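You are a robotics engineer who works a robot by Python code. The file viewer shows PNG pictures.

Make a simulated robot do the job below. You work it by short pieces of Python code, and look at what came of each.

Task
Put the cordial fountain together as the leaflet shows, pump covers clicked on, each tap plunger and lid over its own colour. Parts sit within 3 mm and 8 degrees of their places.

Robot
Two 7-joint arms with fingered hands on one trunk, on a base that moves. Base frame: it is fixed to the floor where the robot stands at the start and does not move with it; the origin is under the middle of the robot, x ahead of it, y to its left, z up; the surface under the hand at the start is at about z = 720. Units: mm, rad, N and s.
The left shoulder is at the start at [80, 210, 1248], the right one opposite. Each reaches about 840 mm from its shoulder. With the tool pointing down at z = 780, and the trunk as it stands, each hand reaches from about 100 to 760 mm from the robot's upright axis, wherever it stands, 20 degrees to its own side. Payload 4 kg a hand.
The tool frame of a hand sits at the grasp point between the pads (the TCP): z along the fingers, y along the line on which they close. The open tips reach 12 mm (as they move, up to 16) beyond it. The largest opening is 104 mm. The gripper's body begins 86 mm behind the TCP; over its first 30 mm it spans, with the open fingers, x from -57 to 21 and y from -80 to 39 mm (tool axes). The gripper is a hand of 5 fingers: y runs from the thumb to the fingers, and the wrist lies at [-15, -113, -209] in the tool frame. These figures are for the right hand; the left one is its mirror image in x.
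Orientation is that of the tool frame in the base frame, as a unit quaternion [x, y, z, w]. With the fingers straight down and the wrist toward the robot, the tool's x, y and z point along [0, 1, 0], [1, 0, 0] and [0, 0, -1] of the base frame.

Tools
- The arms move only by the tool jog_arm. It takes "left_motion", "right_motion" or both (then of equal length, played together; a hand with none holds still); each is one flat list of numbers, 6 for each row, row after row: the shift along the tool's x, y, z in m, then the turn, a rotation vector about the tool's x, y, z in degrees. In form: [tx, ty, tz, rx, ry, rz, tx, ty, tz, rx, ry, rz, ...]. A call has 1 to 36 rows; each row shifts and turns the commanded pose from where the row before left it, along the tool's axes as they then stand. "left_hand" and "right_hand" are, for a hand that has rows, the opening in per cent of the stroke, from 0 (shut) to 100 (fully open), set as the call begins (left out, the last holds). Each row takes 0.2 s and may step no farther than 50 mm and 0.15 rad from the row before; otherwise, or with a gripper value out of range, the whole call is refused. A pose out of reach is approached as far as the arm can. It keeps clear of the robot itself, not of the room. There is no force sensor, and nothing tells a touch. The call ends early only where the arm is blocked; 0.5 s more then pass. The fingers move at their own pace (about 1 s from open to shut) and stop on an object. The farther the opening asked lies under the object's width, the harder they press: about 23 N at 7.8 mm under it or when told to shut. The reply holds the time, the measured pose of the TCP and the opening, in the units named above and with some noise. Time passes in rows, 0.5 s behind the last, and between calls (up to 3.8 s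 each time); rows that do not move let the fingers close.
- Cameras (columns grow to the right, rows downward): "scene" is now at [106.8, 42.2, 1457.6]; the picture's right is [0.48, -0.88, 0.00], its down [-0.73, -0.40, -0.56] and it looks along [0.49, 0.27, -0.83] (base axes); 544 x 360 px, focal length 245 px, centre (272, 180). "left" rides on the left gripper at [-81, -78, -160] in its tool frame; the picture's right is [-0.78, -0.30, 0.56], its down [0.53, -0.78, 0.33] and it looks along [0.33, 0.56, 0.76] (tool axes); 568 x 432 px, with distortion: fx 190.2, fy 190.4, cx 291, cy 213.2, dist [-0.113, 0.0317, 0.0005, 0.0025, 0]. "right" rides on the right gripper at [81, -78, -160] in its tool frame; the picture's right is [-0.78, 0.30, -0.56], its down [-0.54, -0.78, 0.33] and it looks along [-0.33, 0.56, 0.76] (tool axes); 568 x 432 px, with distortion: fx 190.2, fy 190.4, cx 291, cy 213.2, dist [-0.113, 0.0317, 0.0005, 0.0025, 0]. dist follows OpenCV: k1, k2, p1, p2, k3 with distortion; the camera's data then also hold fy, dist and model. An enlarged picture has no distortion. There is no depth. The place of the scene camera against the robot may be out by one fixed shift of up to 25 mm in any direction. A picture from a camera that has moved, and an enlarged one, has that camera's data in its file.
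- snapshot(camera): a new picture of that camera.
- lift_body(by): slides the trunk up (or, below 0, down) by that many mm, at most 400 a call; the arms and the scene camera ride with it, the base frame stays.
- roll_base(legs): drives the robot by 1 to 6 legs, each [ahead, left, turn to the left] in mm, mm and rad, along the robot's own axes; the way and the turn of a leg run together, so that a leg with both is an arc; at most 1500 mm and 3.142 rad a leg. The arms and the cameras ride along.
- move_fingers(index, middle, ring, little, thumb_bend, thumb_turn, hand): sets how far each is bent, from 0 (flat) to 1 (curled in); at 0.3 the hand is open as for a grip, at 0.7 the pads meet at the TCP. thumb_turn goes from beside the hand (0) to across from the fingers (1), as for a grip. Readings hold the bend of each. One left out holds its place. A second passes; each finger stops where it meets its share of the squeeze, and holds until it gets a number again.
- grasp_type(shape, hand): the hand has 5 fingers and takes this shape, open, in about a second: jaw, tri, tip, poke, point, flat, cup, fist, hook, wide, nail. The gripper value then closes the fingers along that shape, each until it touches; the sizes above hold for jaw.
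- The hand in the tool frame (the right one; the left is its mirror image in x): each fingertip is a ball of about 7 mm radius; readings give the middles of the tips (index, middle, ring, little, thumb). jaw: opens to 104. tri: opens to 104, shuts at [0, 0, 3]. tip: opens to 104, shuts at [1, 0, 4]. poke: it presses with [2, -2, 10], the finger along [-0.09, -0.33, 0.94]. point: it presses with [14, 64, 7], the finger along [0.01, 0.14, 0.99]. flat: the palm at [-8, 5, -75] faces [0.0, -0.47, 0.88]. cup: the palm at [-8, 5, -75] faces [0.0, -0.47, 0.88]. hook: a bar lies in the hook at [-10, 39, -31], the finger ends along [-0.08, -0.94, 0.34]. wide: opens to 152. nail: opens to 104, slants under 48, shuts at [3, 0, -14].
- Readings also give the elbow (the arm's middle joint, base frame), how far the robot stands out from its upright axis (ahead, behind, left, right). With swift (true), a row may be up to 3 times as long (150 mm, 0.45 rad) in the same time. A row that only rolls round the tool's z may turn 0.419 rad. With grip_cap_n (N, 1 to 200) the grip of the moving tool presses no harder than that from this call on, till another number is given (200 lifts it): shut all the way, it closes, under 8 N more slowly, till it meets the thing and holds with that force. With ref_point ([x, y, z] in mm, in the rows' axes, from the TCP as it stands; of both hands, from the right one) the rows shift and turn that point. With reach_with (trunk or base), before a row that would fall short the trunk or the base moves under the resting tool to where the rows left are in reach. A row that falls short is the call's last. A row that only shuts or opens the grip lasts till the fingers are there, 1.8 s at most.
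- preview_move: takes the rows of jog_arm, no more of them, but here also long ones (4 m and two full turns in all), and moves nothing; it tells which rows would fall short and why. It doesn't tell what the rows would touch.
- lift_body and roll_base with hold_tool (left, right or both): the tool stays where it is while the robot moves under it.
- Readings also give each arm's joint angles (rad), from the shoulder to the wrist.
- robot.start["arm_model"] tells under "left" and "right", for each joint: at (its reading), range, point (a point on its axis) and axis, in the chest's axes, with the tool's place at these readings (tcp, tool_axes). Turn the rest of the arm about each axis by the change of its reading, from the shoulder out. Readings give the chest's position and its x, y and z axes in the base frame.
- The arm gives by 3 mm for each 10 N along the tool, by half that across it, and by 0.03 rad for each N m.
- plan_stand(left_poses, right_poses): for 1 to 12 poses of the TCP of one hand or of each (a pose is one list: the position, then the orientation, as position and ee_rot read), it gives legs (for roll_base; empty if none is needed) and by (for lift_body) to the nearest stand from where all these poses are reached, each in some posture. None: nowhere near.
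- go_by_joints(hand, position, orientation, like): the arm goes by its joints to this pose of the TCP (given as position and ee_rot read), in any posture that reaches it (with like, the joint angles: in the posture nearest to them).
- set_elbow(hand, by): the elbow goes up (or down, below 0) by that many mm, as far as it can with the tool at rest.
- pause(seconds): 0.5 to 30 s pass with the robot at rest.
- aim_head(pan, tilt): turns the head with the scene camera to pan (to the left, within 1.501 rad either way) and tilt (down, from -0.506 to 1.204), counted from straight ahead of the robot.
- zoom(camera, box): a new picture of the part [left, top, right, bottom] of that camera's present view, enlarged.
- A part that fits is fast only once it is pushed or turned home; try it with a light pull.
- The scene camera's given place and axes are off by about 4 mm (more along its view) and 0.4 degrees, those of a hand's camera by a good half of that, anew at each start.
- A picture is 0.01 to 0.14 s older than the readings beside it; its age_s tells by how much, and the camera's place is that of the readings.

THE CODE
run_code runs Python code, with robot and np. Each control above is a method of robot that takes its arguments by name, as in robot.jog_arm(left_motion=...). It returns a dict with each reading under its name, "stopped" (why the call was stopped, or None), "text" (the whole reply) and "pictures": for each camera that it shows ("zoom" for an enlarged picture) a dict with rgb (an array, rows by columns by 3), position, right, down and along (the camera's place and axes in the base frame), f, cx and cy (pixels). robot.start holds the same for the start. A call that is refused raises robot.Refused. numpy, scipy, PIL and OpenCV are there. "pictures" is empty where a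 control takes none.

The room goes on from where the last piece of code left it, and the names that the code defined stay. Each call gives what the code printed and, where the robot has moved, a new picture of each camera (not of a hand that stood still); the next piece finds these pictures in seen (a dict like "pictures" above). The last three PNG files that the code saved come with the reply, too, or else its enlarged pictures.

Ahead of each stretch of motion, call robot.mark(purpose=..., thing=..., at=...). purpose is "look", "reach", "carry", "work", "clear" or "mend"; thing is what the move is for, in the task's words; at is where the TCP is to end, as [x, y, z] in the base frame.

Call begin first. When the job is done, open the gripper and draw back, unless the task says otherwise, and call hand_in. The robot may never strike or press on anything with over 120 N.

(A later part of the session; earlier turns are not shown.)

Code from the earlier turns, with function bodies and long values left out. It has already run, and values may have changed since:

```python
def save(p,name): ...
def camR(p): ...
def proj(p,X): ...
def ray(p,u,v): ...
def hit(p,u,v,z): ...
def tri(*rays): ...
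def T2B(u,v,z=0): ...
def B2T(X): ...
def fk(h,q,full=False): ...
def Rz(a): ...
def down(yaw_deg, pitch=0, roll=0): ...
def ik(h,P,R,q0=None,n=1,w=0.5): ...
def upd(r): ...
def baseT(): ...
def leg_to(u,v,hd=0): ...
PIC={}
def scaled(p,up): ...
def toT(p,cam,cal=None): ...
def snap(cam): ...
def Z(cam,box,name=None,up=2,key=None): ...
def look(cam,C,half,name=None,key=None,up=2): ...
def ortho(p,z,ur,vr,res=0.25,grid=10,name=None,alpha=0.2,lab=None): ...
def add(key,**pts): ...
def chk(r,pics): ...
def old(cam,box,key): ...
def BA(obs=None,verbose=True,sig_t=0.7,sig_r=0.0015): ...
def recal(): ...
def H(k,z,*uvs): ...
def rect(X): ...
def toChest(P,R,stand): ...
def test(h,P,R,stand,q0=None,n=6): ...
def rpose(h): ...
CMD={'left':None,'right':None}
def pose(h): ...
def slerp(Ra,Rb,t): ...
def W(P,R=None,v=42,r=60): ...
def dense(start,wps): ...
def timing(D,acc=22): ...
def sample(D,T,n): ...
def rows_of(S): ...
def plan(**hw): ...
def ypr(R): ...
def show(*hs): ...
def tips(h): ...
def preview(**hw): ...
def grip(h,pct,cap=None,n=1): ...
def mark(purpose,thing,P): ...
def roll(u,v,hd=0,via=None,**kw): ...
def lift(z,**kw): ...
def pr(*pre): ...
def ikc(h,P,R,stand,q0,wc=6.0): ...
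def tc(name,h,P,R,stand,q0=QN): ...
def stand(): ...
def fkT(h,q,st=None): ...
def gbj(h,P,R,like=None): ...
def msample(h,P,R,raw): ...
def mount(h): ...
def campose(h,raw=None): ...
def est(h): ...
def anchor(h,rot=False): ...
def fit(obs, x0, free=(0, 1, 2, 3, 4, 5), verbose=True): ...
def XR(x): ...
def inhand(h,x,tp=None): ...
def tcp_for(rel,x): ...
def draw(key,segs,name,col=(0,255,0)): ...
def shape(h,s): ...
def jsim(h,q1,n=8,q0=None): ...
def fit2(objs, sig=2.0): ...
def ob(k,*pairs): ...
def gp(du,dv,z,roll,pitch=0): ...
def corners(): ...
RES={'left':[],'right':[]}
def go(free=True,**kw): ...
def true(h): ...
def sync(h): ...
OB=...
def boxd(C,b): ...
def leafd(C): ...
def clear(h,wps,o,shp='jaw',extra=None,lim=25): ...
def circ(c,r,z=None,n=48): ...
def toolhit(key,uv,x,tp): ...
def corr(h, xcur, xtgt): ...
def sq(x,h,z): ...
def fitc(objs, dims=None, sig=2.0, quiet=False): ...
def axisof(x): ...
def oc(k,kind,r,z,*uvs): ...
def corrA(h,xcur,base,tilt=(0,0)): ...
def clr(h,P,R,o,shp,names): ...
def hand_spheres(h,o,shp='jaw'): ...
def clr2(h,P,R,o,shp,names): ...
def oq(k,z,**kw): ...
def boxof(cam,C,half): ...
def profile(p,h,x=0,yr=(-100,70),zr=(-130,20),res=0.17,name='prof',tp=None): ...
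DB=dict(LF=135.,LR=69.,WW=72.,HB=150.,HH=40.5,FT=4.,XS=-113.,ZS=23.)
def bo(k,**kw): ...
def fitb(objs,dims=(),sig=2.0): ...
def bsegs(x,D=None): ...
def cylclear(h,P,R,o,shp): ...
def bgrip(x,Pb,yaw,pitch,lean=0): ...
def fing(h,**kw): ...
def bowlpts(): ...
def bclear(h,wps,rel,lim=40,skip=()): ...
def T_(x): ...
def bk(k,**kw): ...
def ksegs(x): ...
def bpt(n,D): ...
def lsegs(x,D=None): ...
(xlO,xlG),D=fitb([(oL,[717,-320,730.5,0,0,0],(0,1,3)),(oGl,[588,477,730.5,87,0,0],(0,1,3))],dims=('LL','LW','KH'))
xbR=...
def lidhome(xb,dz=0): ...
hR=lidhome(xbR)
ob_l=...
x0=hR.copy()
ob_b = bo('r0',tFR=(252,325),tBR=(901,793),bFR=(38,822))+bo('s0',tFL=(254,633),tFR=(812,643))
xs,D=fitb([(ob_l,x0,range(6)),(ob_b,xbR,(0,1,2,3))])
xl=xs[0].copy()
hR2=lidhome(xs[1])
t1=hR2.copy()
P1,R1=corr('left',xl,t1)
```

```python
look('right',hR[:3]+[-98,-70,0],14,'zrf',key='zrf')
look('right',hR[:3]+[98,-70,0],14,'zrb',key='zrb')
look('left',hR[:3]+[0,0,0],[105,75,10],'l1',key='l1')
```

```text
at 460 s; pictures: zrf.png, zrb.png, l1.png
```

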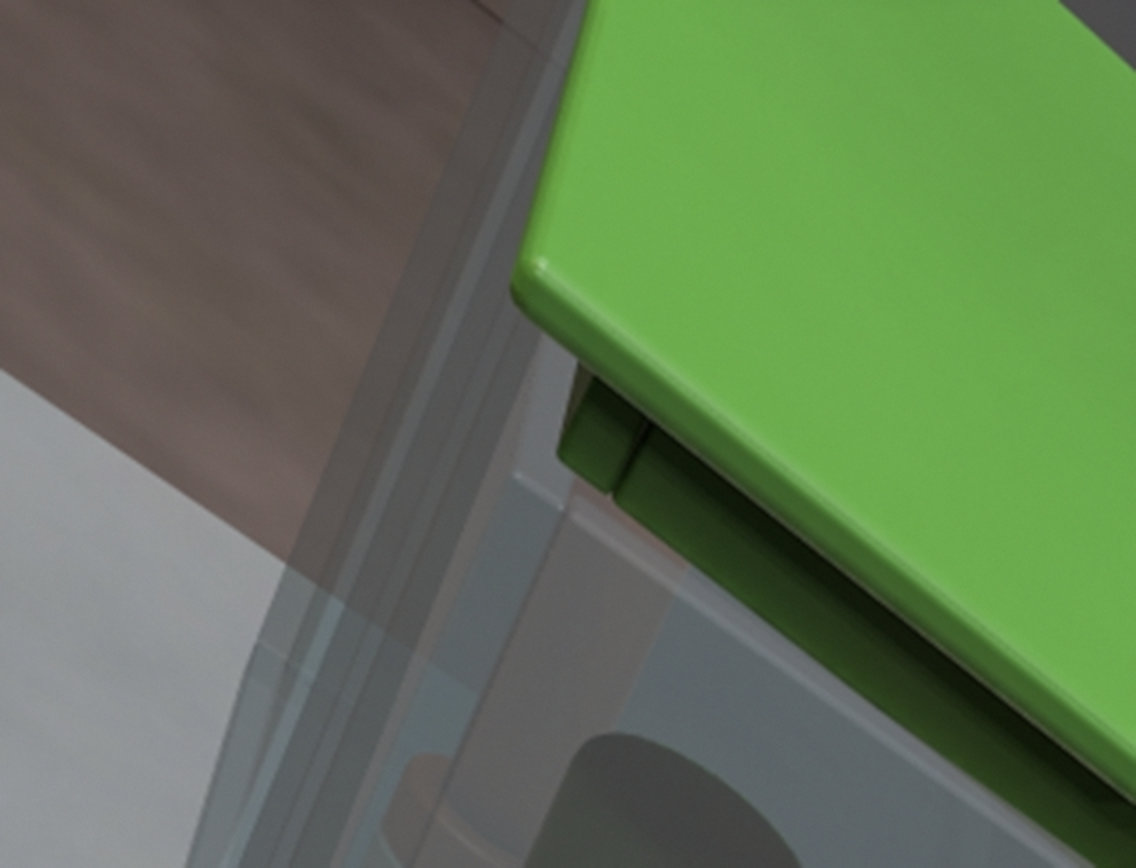

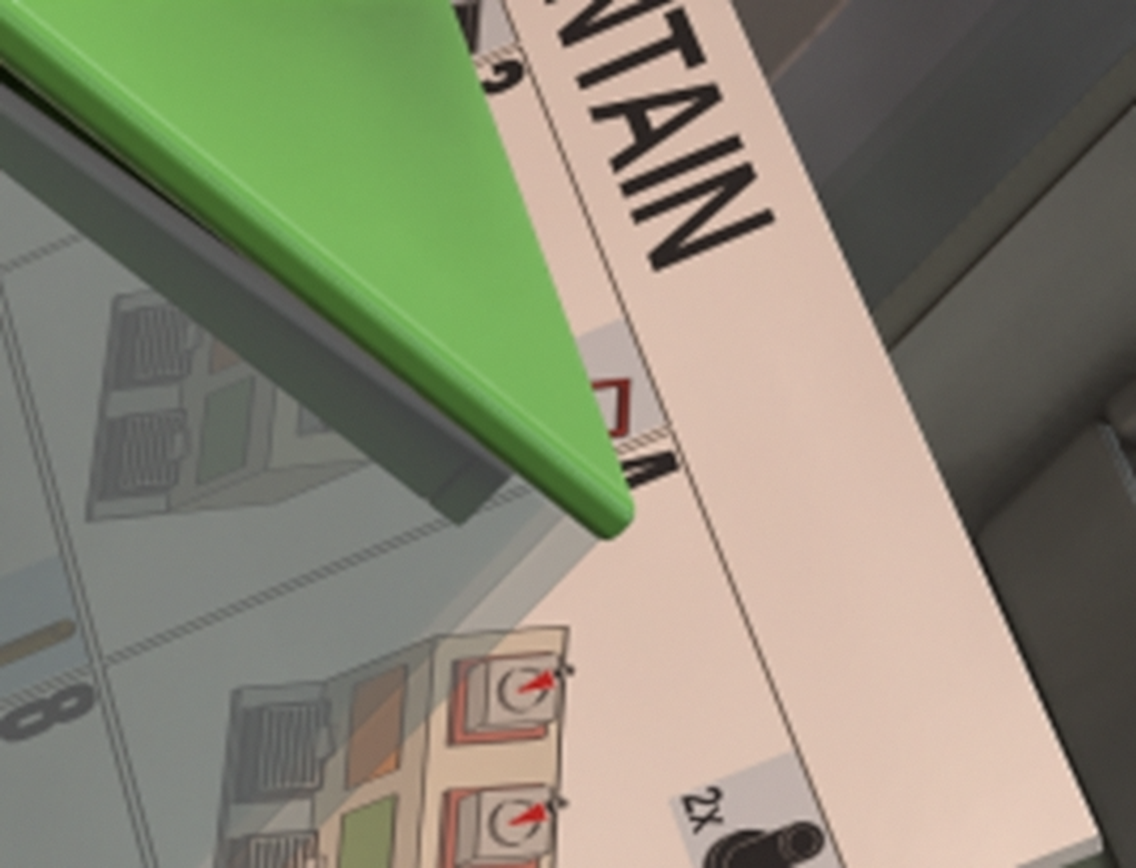

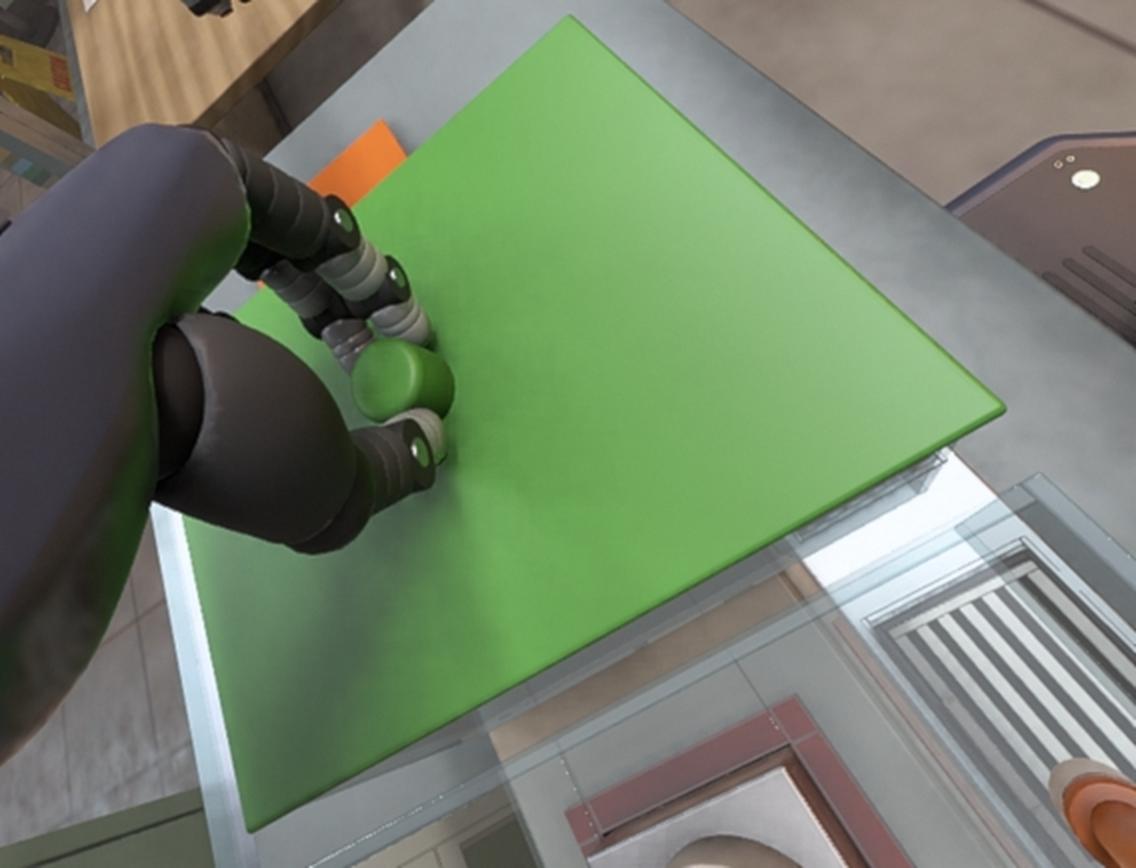

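```python
ob_l = bo('r1',lFL=(265,3),lFR=(209,207),lBR=(924,775),lBL=(829,522))+bo('s1',lFL=(92,356),lFR=(956,375))+bo('l1',lFR=(570,16),lFL=(1003,405),lBL=(250,828))+bo('zrf',lFR=(532,265))+bo('zrb',lBR=(630,510))
ob_b = bo('zrf',tFR=(514,474))+bo('s1',tFL=(111,374),tFR=(935,388))+bo('r1',tFR=(203,272))
xs,D=fitb([(ob_l,hR2,range(6)),(ob_b,xs[1],(0,1,2))])
print(lidhome(xs[1]), xs[0]-lidhome(xs[1]))
def skirt(x,a=96,b=67):
    p,R=XR(x); return [np.array([[-a,b,-11],[-a,-b,-11],[a,-b,-11],[a,b,-11],[-a,b,-11]],float)@R.T+p]
def inner(x,w=4):
    p,R=XR(x); return [np.array([[-DB['LF']+w,DB['WW']-w,DB['HB']],[-DB['LF']+w,-DB['WW']+w,DB['HB']],[DB['LR']-w,-DB['WW']+w,DB['HB']],[DB['LR']-w,DB['WW']-w,DB['HB']],[-DB['LF']+w,DB['WW']-w,DB['HB']]],float)@R.T+p]
for k in('zrf','zrb'):
    draw(k,lsegs(xs[0])+bsegs(xs[1])+skirt(xs[0])+inner(xs[1]),'d_'+k)
```

```text
fit [ 599.2   46.5 1043.7   -0.9    2.    -0.1]
fit [632.6  46.1 887.   -0.4   0.    0. ]
{}
res [('r1', 'lFL', 2), ('r1', 'lFR', 3), ('r1', 'lBR', 2), ('r1', 'lBL', 2), ('s1', 'lFL', 0), ('s1', 'lFR', 0), ('l1', 'lFR', 1), ('l1', 'lFL', 1), ('l1', 'lBL', 1), ('zrf', 'lFR', 1), ('zrb', 'lBR', 0), ('zrf', 'tFR', 1), ('s1', 'tFL', 1), ('s1', 'tFR', 0), ('r1', 'tFR', 2)] shifts {'r1': [-0.8, -1.8, 0.6], 's1': [0.6, 0.2, -0.5], 'l1': [1.3, 0.9, -0.0], 'zrf': [-0.7, 0.4, -0.1], 'zrb': [-0.4, 0.3, 0.1]}
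[ 600.3   46.3 1038.3   -0.4    0.     0. ] [-1.2  0.2  5.5 -0.4  2.  -0.1]
at 460 s; pictures: d_zrf.png, d_zrb.png
```

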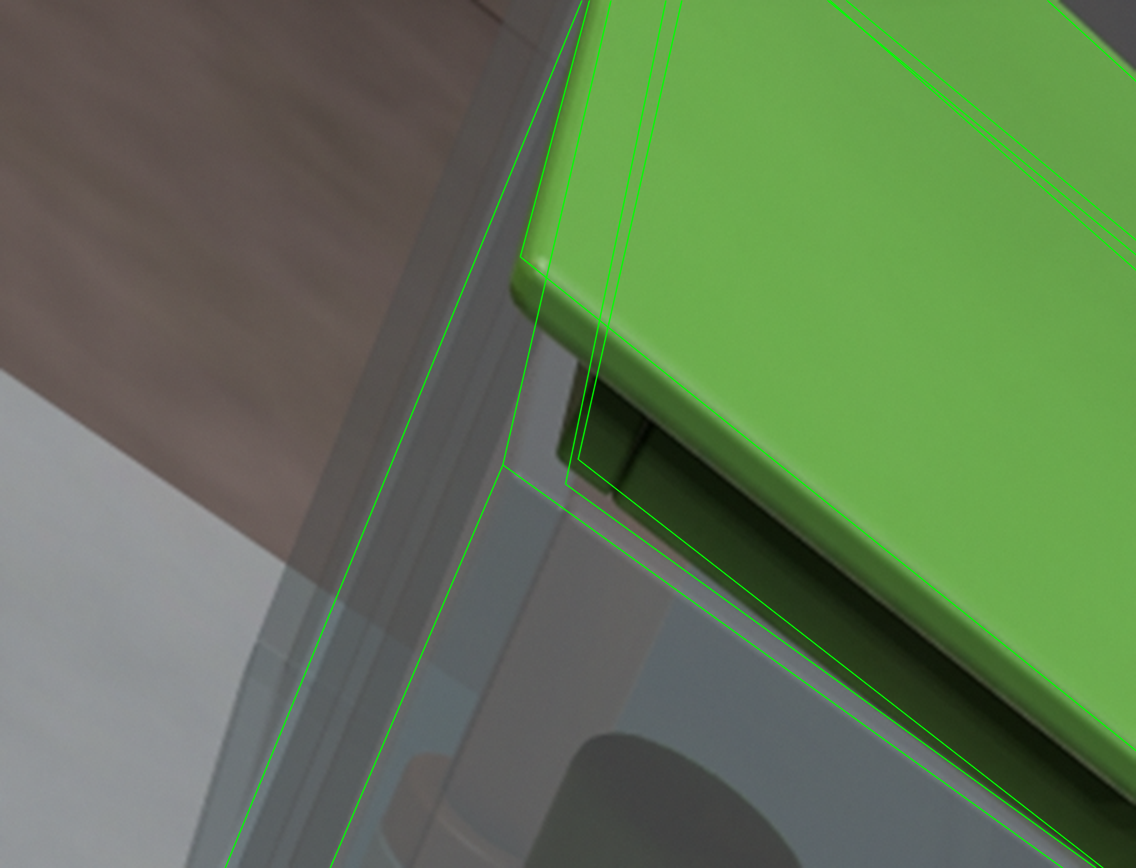

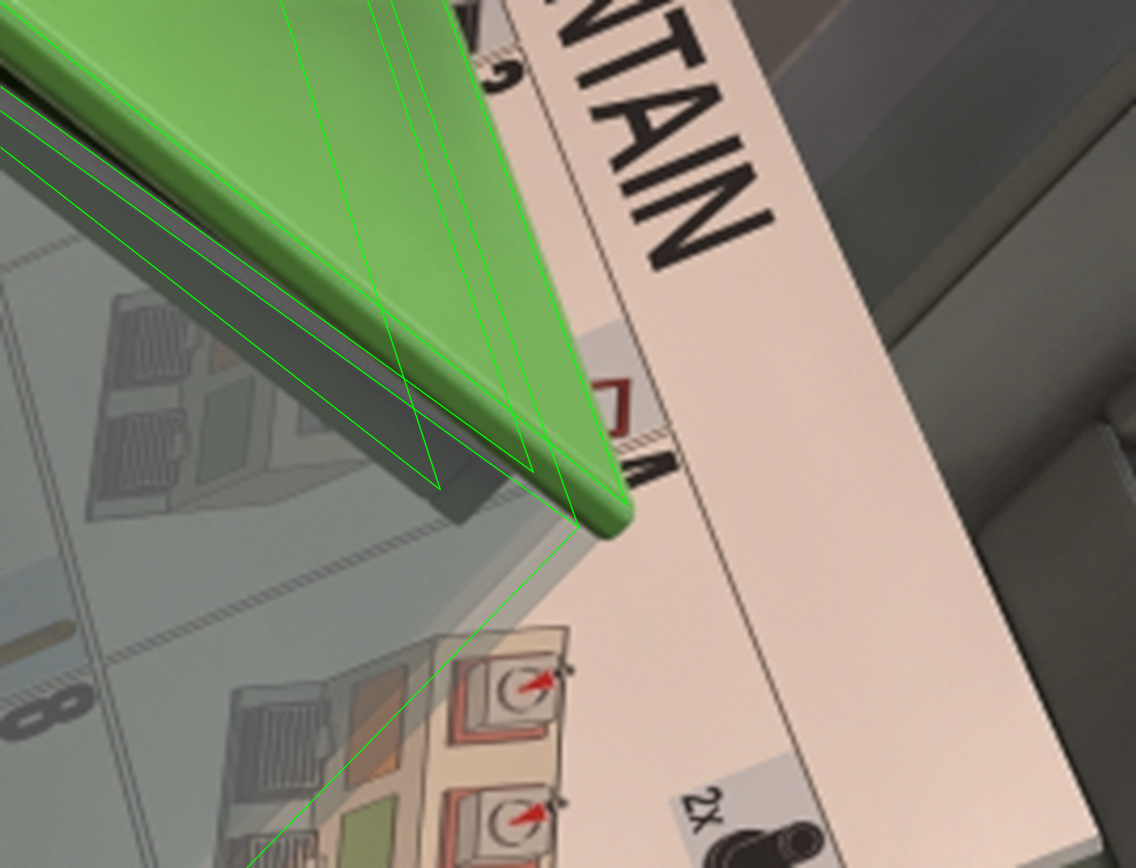

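```python
Pc,Rc=CMD['left']
Rn=Rz(np.radians(0.4))@Rc
mark('carry','green lid',Pc+[2.2,0,0])
go(left=[W(Pc+[0.6,0,2.2],Rn,v=3,r=5),W(Pc+[2.3,0,1.5],Rn,v=2,r=5),W(Pc+[2.3,0,-0.5],Rn,v=2,r=5)],free=False)
look('right',hR[:3]+[-98,-70,0],14,'zrf',key='zrf')
look('right',hR[:3]+[98,-70,0],14,'zrb',key='zrb')
look('scene',hR[:3]+[-100,0,0],[15,90,25],'s1',key='s1')
```

```text
left P [ 601.9   45.8 1058.9] ypr [-96.7  -1.6  -0.6] open 15.4 | read-cmd [ 1.  -0.   1.2] [ 0.3  0.  -0.1] elbow [ 506.  416. 1170.] q [0.32, 1.34, -1.23, 1.47, 1.69, -1.33, -0.62]
t 460.7 chest z 1245.7 stopped None
   cam-cmd left [ 0.1 -0.2  1.8]
at 461 s; pictures: scene, zrf.png, zrb.png, s1.png
```

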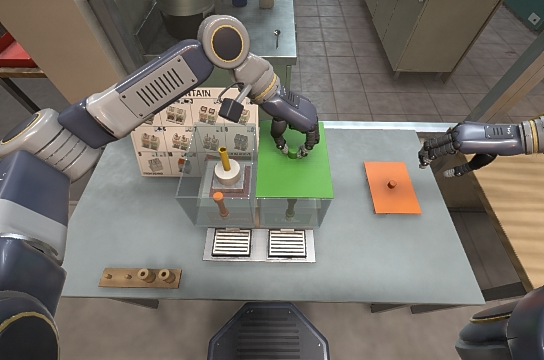

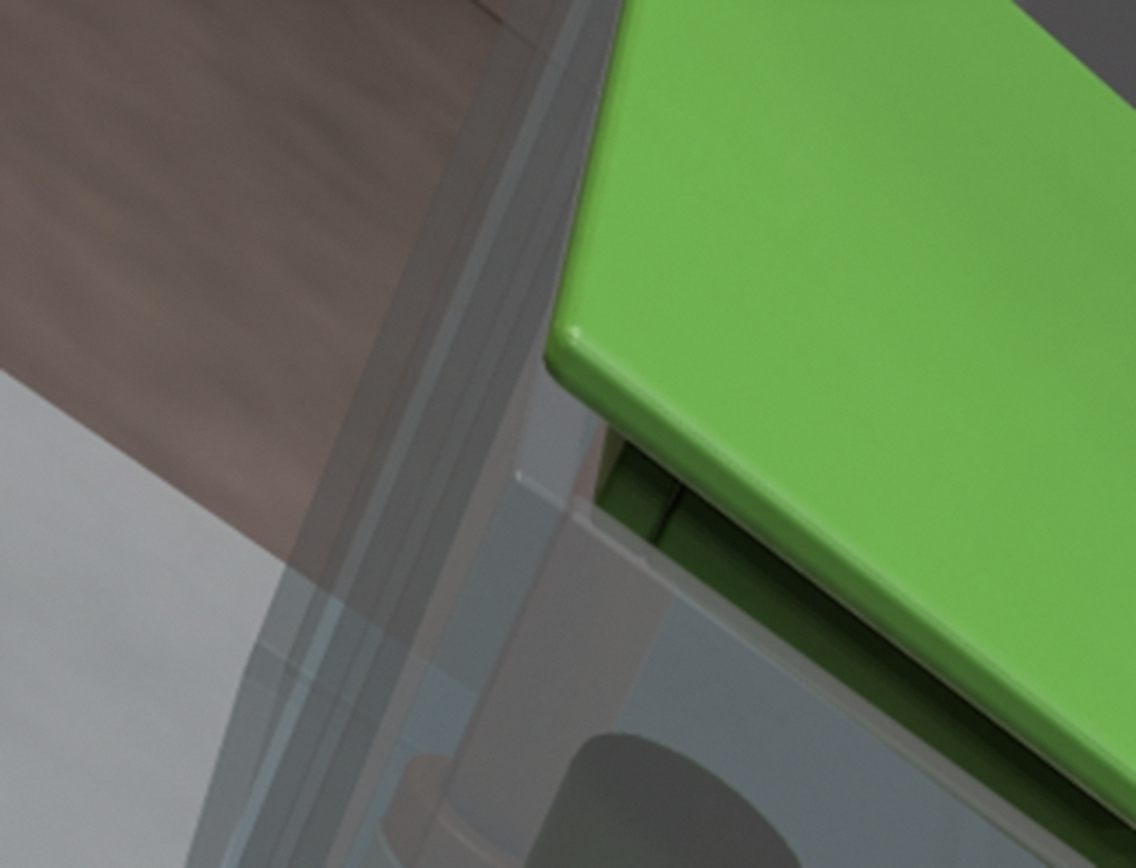

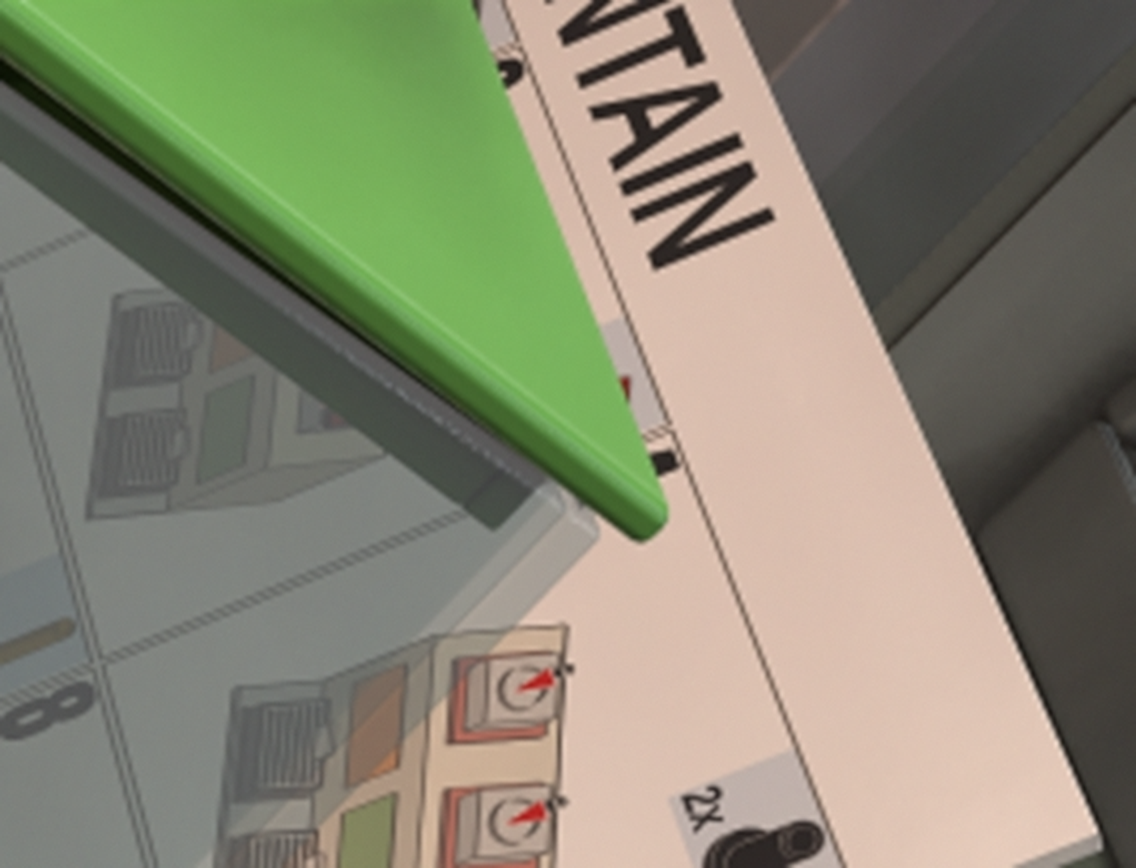

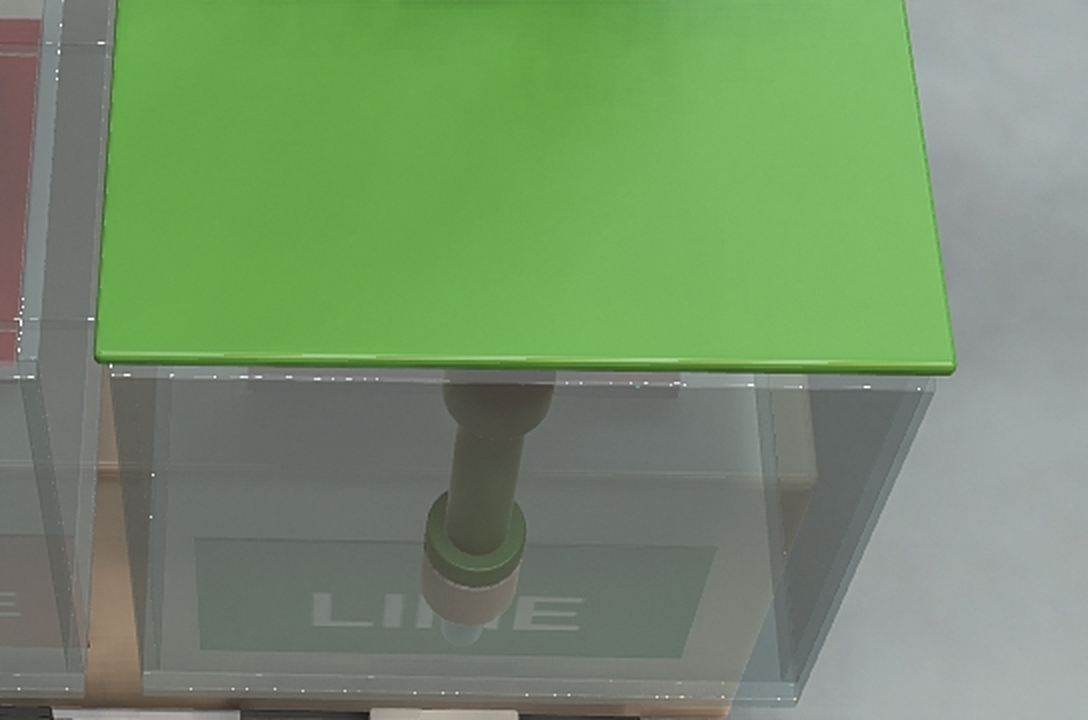

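```python
Pc,Rc=CMD['left']
mark('carry','green lid',Pc+[-0.3,0,-4.5])
go(left=[W(Pc+[-0.3,0,-4.5],Rc,v=2,r=5)],free=False)
look('right',hR[:3]+[-98,-70,0],14,'zrf',key='zrf')
look('right',hR[:3]+[98,-70,0],14,'zrb',key='zrb')
look('scene',hR[:3]+[-100,0,0],[15,90,25],'s1',key='s1')
```

```text
left P [ 600.7   44.  1055.5] ypr [-96.7  -1.7  -0.5] open 15.5 | read-cmd [ 0.1 -1.9  2.3] [ 0.3 -0.1 -0.1] elbow [ 503.  420. 1168.] q [0.32, 1.33, -1.23, 1.47, 1.68, -1.32, -0.62]
t 461.6 chest z 1245.8 stopped None
   cam-cmd left [ 0.1 -1.5  3.5]
at 462 s; pictures: scene, left, zrf.png, zrb.png, s1.png
```

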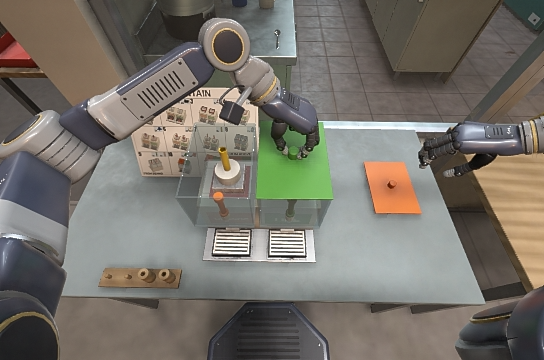

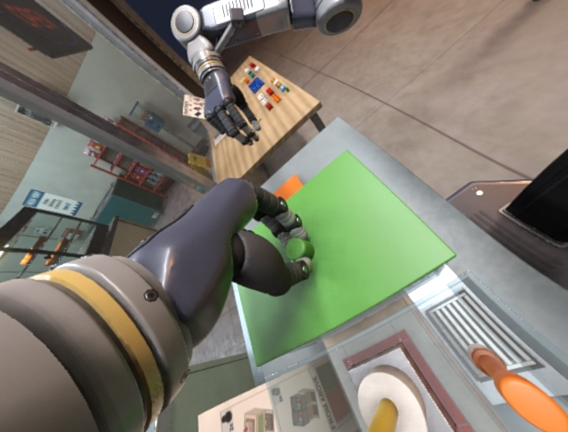

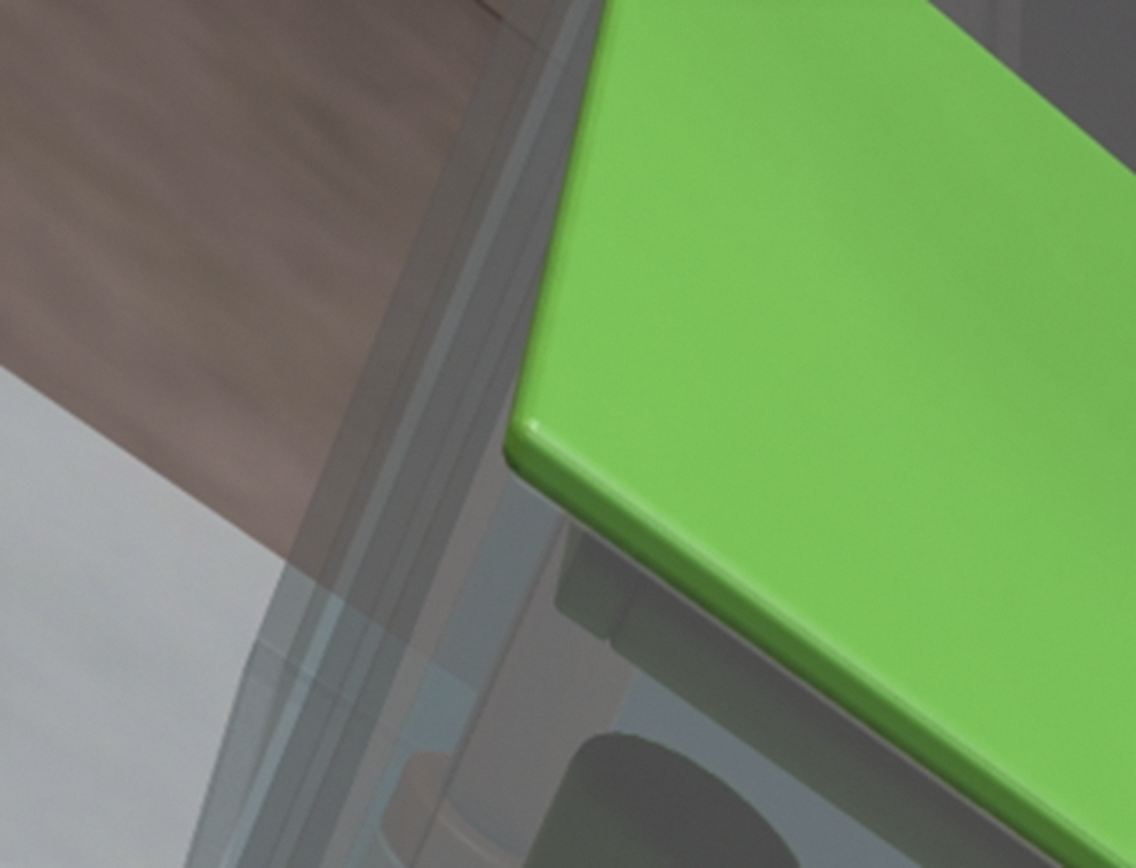

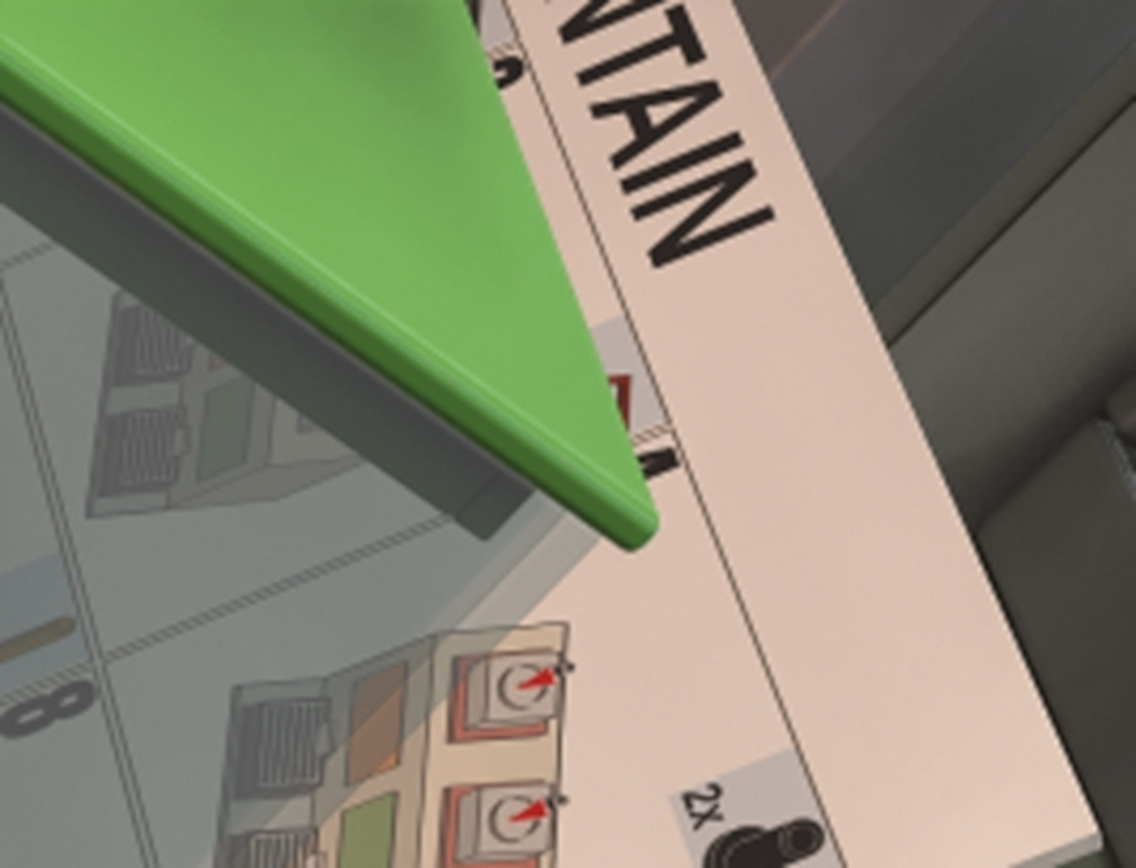

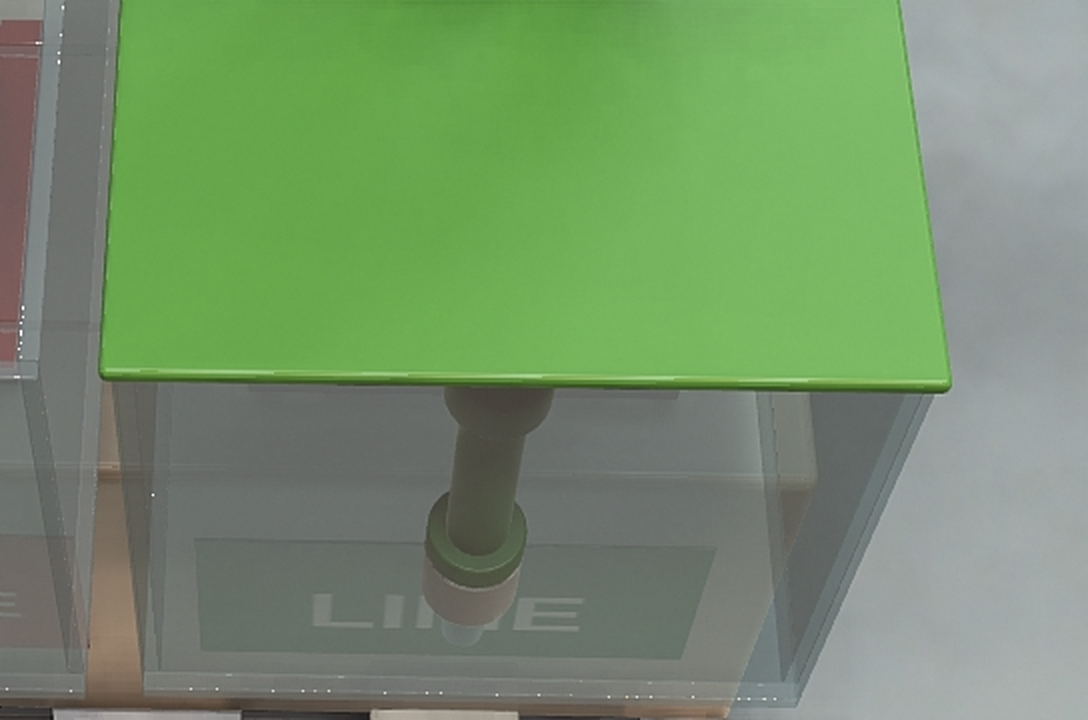

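```python
Pc,Rc=CMD['left']
RpL=down(-70,-15)
wl=[W(Pc+[0,0,30],Rc,v=15),W([595,110,1115],Rc,v=35),W([580,330,1115],slerp(Rc,RpL,0.7)),W([590,500,1030],RpL)]
clear('left',wl,44,'tri')
print(preview(left=wl))
RgO=down(20); kO=xlO[:3].copy()
PgO=kO+[0,0,11.5]-RgO@[0,0,3.3]
wr=[W([680,-315,900],slerp(CMD['right'][1],RgO,0.7)),W(PgO+[0,0,60],RgO),W(PgO+[0,0,28],RgO,v=20)]
clear('right',wr,44,'tri')
print(preview(right=wr)); print(PgO, OB.keys(), RES)
```

```text
near bowlR 6 at [601.0, 46.0, 1053.0] part [9.0, 29.0, 4.0]
15 rows: every row is in reach
True
11 rows: every row is in reach
True
[ 718.6 -320.3  745.3] dict_keys(['body', 'platL', 'platR', 'pinL', 'pinR', 'trays', 'wall', 'pillar', 'tuR', 'tuL', 'bowlR', 'bowlL', 'plO', 'plG']) {'left': [array([ 0.9, -1. ,  1.6]), array([-0.1, -2.5,  0.6]), array([ 2. , -1.1,  2.9]), array([ 2.1, -0.9,  4. ]), array([ 1.2, -2.9, -0.3]), array([ 1.7, -1.1,  2. ])], 'right': [array([0., 0., 0.]), array([ 0.8, -0.7, -0.9])]}
at 462 s; pictures: scene
```

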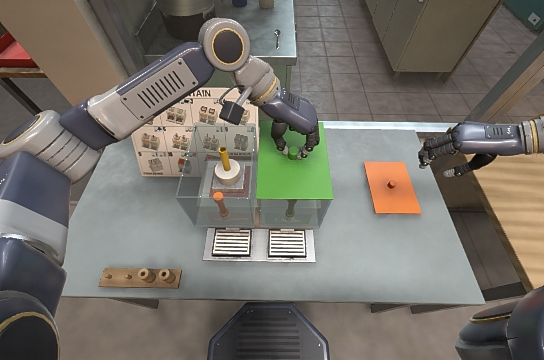

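```python
print(OB['pillar'],OB['wall']); 
P=np.array([590,500,1030.]); print('wrist',P+RpL@[15,-113,-209],'cam',P+RpL@[-81,-78,-160])
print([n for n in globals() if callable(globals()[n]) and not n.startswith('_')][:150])
```

```text
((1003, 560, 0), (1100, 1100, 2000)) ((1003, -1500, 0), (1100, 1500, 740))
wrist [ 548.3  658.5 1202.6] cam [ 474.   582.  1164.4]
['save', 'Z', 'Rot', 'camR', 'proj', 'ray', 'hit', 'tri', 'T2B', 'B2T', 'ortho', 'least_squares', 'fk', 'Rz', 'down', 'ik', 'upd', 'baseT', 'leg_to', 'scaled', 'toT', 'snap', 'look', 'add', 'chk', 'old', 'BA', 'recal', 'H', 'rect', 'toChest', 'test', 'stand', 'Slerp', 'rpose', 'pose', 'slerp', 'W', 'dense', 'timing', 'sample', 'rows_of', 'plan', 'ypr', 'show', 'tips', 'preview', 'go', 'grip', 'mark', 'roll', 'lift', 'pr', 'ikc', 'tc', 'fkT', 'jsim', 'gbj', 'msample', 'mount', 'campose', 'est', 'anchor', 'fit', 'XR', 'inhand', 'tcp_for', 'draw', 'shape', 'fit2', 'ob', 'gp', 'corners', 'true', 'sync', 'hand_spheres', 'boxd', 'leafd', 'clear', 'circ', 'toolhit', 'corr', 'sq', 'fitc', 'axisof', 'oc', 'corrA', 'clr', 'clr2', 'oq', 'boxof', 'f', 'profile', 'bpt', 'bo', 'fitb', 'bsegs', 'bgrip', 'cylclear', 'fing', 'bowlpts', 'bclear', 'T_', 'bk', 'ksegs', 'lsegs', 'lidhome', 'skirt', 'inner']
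at 462 s; pictures: none, as the robot has not moved
```

```python
mark('clear','green lid',wl[-1]['P'])
grip('left',44,cap=200,n=2)
go(left=wl[:1],free=False)
look('right',hR[:3]+[0,-50,-20],[105,30,50],'r1',key='r1')
mark('reach','orange lid',wr[-1]['P'])
go(left=wl[1:],right=wr,rg=44)
look('right',kO,[45,45,25],'r0',key='r0')
look('scene',kO,[110,80,25],'s0',key='s0')
```

```text
left P [ 600.5   46.8 1056.5] ypr [-96.7  -1.7  -0.5] open 45.9 | read-cmd [-0.2  1.   3.3] [ 0.3 -0.1 -0.1] elbow [ 506.  420. 1168.] q [0.32, 1.33, -1.23, 1.47, 1.68, -1.32, -0.62]
t 463.4 chest z 1245.7 stopped None
[[-8.1, 29.0, 3.6], [8.4, 30.5, 4.5], [24.8, -7.0, -55.2], [35.8, -8.8, -62.0], [-0.2, -32.4, 3.0]]
left P [ 602.    44.8 1085.8] ypr [-96.6  -1.7  -0.5] open 45.9 | read-cmd [ 1.3 -1.   2.6] [ 0.3 -0.1  0. ] elbow [ 513.  415. 1185.] q [0.31, 1.4, -1.19, 1.45, 1.72, -1.36, -0.59]
t 464.4 chest z 1245.2 stopped None
   cam-cmd left [ 0.7 -2.5  2.2]
14 rows: every row is in reach
left P [ 589.4  499.6 1031.4] ypr [-70.2 -14.7  -0.2] open 45.9 | read-cmd [-0.6 -0.4  1.4] [ 0.2  0.3 -0.3] elbow [ 279.  567. 1098.] q [1.34, 1.1, -0.99, 1.22, 1.83, -1.79, -1.34]
right P [ 720.7 -320.4  773.1] ypr [20.4 -0.2  0.1] open 45.2 | read-cmd [ 2.1 -0.2 -0.2] [ 0.2 -0.2  0.4] elbow [ 333. -290. 1020.] q [1.02, 0.76, -0.96, 0.85, 1.12, -0.92, -0.9]
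t 468.2 chest z 1247.1 stopped None
   cam-cmd left [-0.  -1.2  2. ]
   cam-cmd right [ 1.9 -0.6  0.5]
at 468 s; pictures: scene, right, left, r1.png, r0.png, s0.png
```

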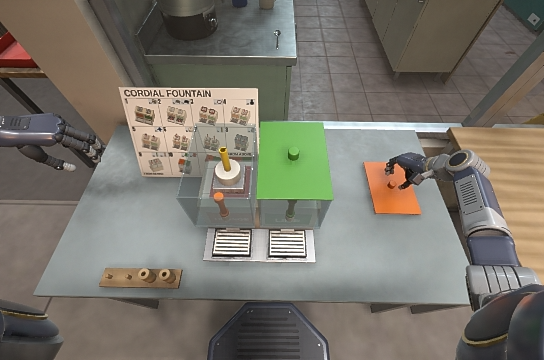

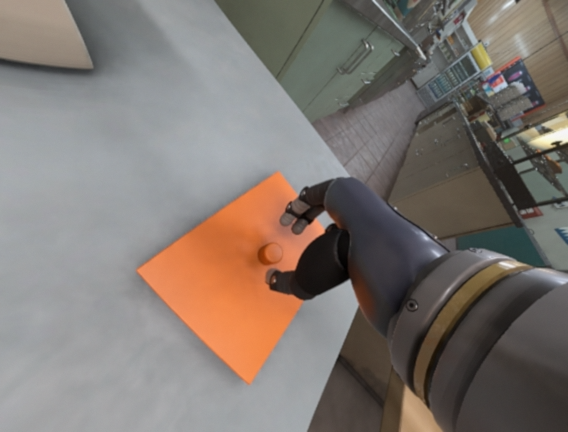

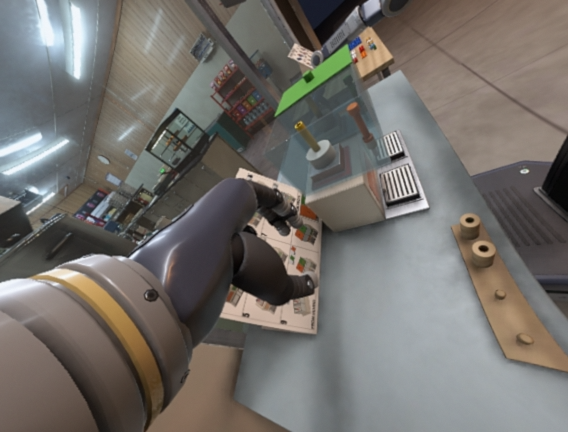

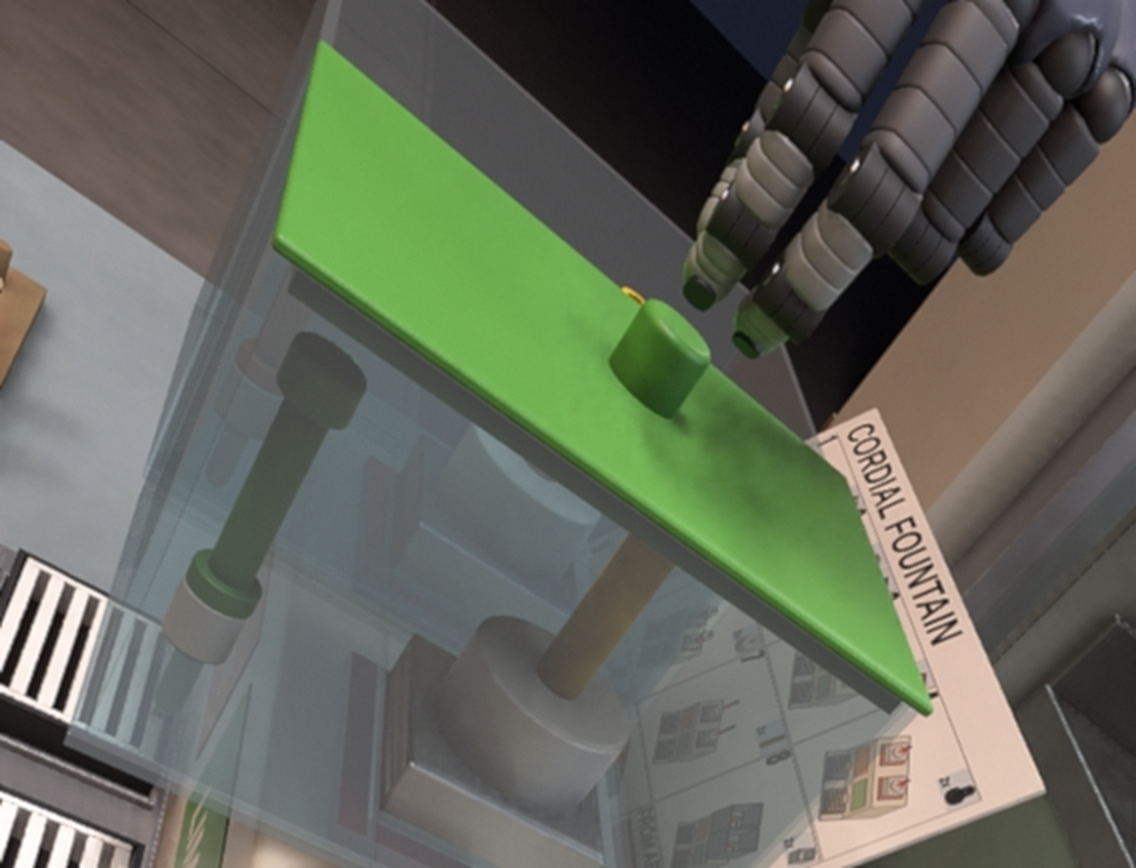

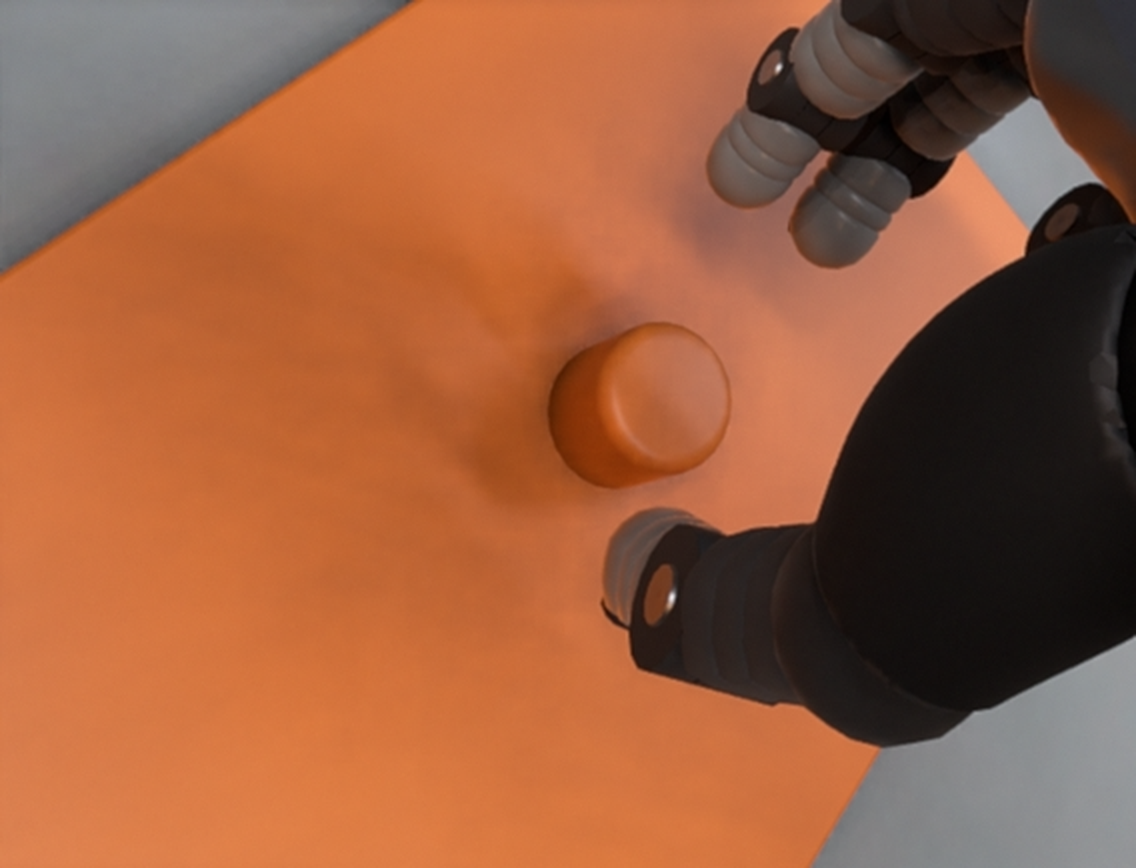

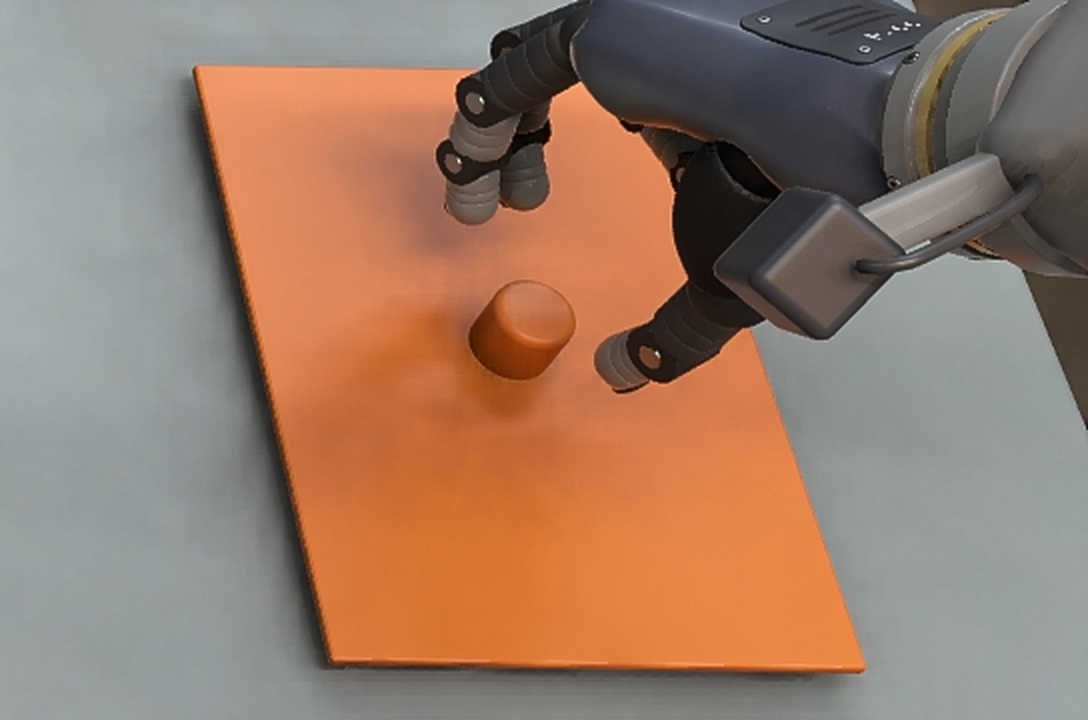

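```python
p=snap('right'); PIC['rfull']=p
o=bo('r0',knob=(667,396))+bo('s0',knob=(534,311),lBL=(195,67),lFL=(331,661),lFR=(864,668))+bo('rfull',lBL=(279,171),lFL=(137.5,270),lFR=(249.5,383))
xs,D=fitb([(o,xlO,(0,1,2,3))])
print(hit(PIC['r0'],(667,396),xlO[2]+20), hit(PIC['s0'],(534,311),xlO[2]+20))
print(est('right')[0],CMD['right'][0],campose('right')[0])
draw('r0',lsegs(xs[0]),'d_r0')
```

```text
fit [ 719.5 -322.6  728.    -0.4    0.     0. ]
{}
res [('r0', 'knob', 0), ('s0', 'knob', 1), ('s0', 'lBL', 1), ('s0', 'lFL', 1), ('s0', 'lFR', 1), ('rfull', 'lBL', 1), ('rfull', 'lFL', 0), ('rfull', 'lFR', 0)] shifts {'r0': [0.2, 0.3, 0.0], 's0': [0.3, -0.7, 0.3], 'rfull': [-0.5, 0.3, -0.4]}
Traceback (most recent call last):
  File "code304", line 4, in <module>
    print(hit(PIC['r0'],(667,396),xlO[2]+20), hit(PIC['s0'],(534,311),xlO[2]+20))
          ~~~^^^^^^^^^^^^^^^^^^^^^^^^^^^^^^^
TypeError: hit() missing 1 required positional argument: 'z'
at 468 s; pictures: none, as the robot has not moved
```

```python
x_=xlO.copy(); x_[2]=729.3
xs2,D=fitb([(o,x_,(0,1,3))])
print(est('right')[0],CMD['right'][0],campose('right')[0])
kO=xs2[0][:3].copy(); xlO2=xs2[0].copy()
off=campose('right')[0]-CMD['right'][0]; off=0.5*(off+est('right')[0]-CMD['right'][0])
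PgO=kO+[0,0,11.5]-RgO@[0,0,3.3]-off
print(off,PgO)
mark('reach','orange lid',PgO)
go(right=[W(PgO+[0,0,14],RgO,v=10),W(PgO,RgO,v=6)])
look('right',kO+[0,0,10],[35,35,20],'r0',key='r0')
look('scene',kO,[50,50,25],'s0',key='s0')
```

```text
fit [ 719.2 -322.3  729.3   -0.4    0.     0. ]
{}
res [('r0', 'knob', 0), ('s0', 'knob', 1), ('s0', 'lBL', 2), ('s0', 'lFL', 1), ('s0', 'lFR', 1), ('rfull', 'lBL', 0), ('rfull', 'lFL', 1), ('rfull', 'lFR', 1)] shifts {'r0': [0.4, 0.3, 0.2], 's0': [0.3, -0.8, 1.0], 'rfull': [-0.7, 0.5, 0.1]}
[ 720.6 -320.7  773.5] [ 718.6 -320.3  773.3] [ 720.5 -320.9  773.8]
[ 1.9 -0.5  0.4] [ 717.3 -321.8  743.7]
5 rows: every row is in reach
right P [ 717.8 -321.7  745.7] ypr [20.4 -0.3  0.2] open 45.3 | read-cmd [0.6 0.  2. ] [ 0.3 -0.2  0.4] elbow [ 336. -279. 1017.] q [0.98, 0.74, -0.94, 0.74, 1.16, -0.86, -1.0]
t 469.5 chest z 1247.1 stopped None
   cam-cmd right [0.1 0.3 0. ]
at 469 s; pictures: scene, right, r0.png, s0.png
```

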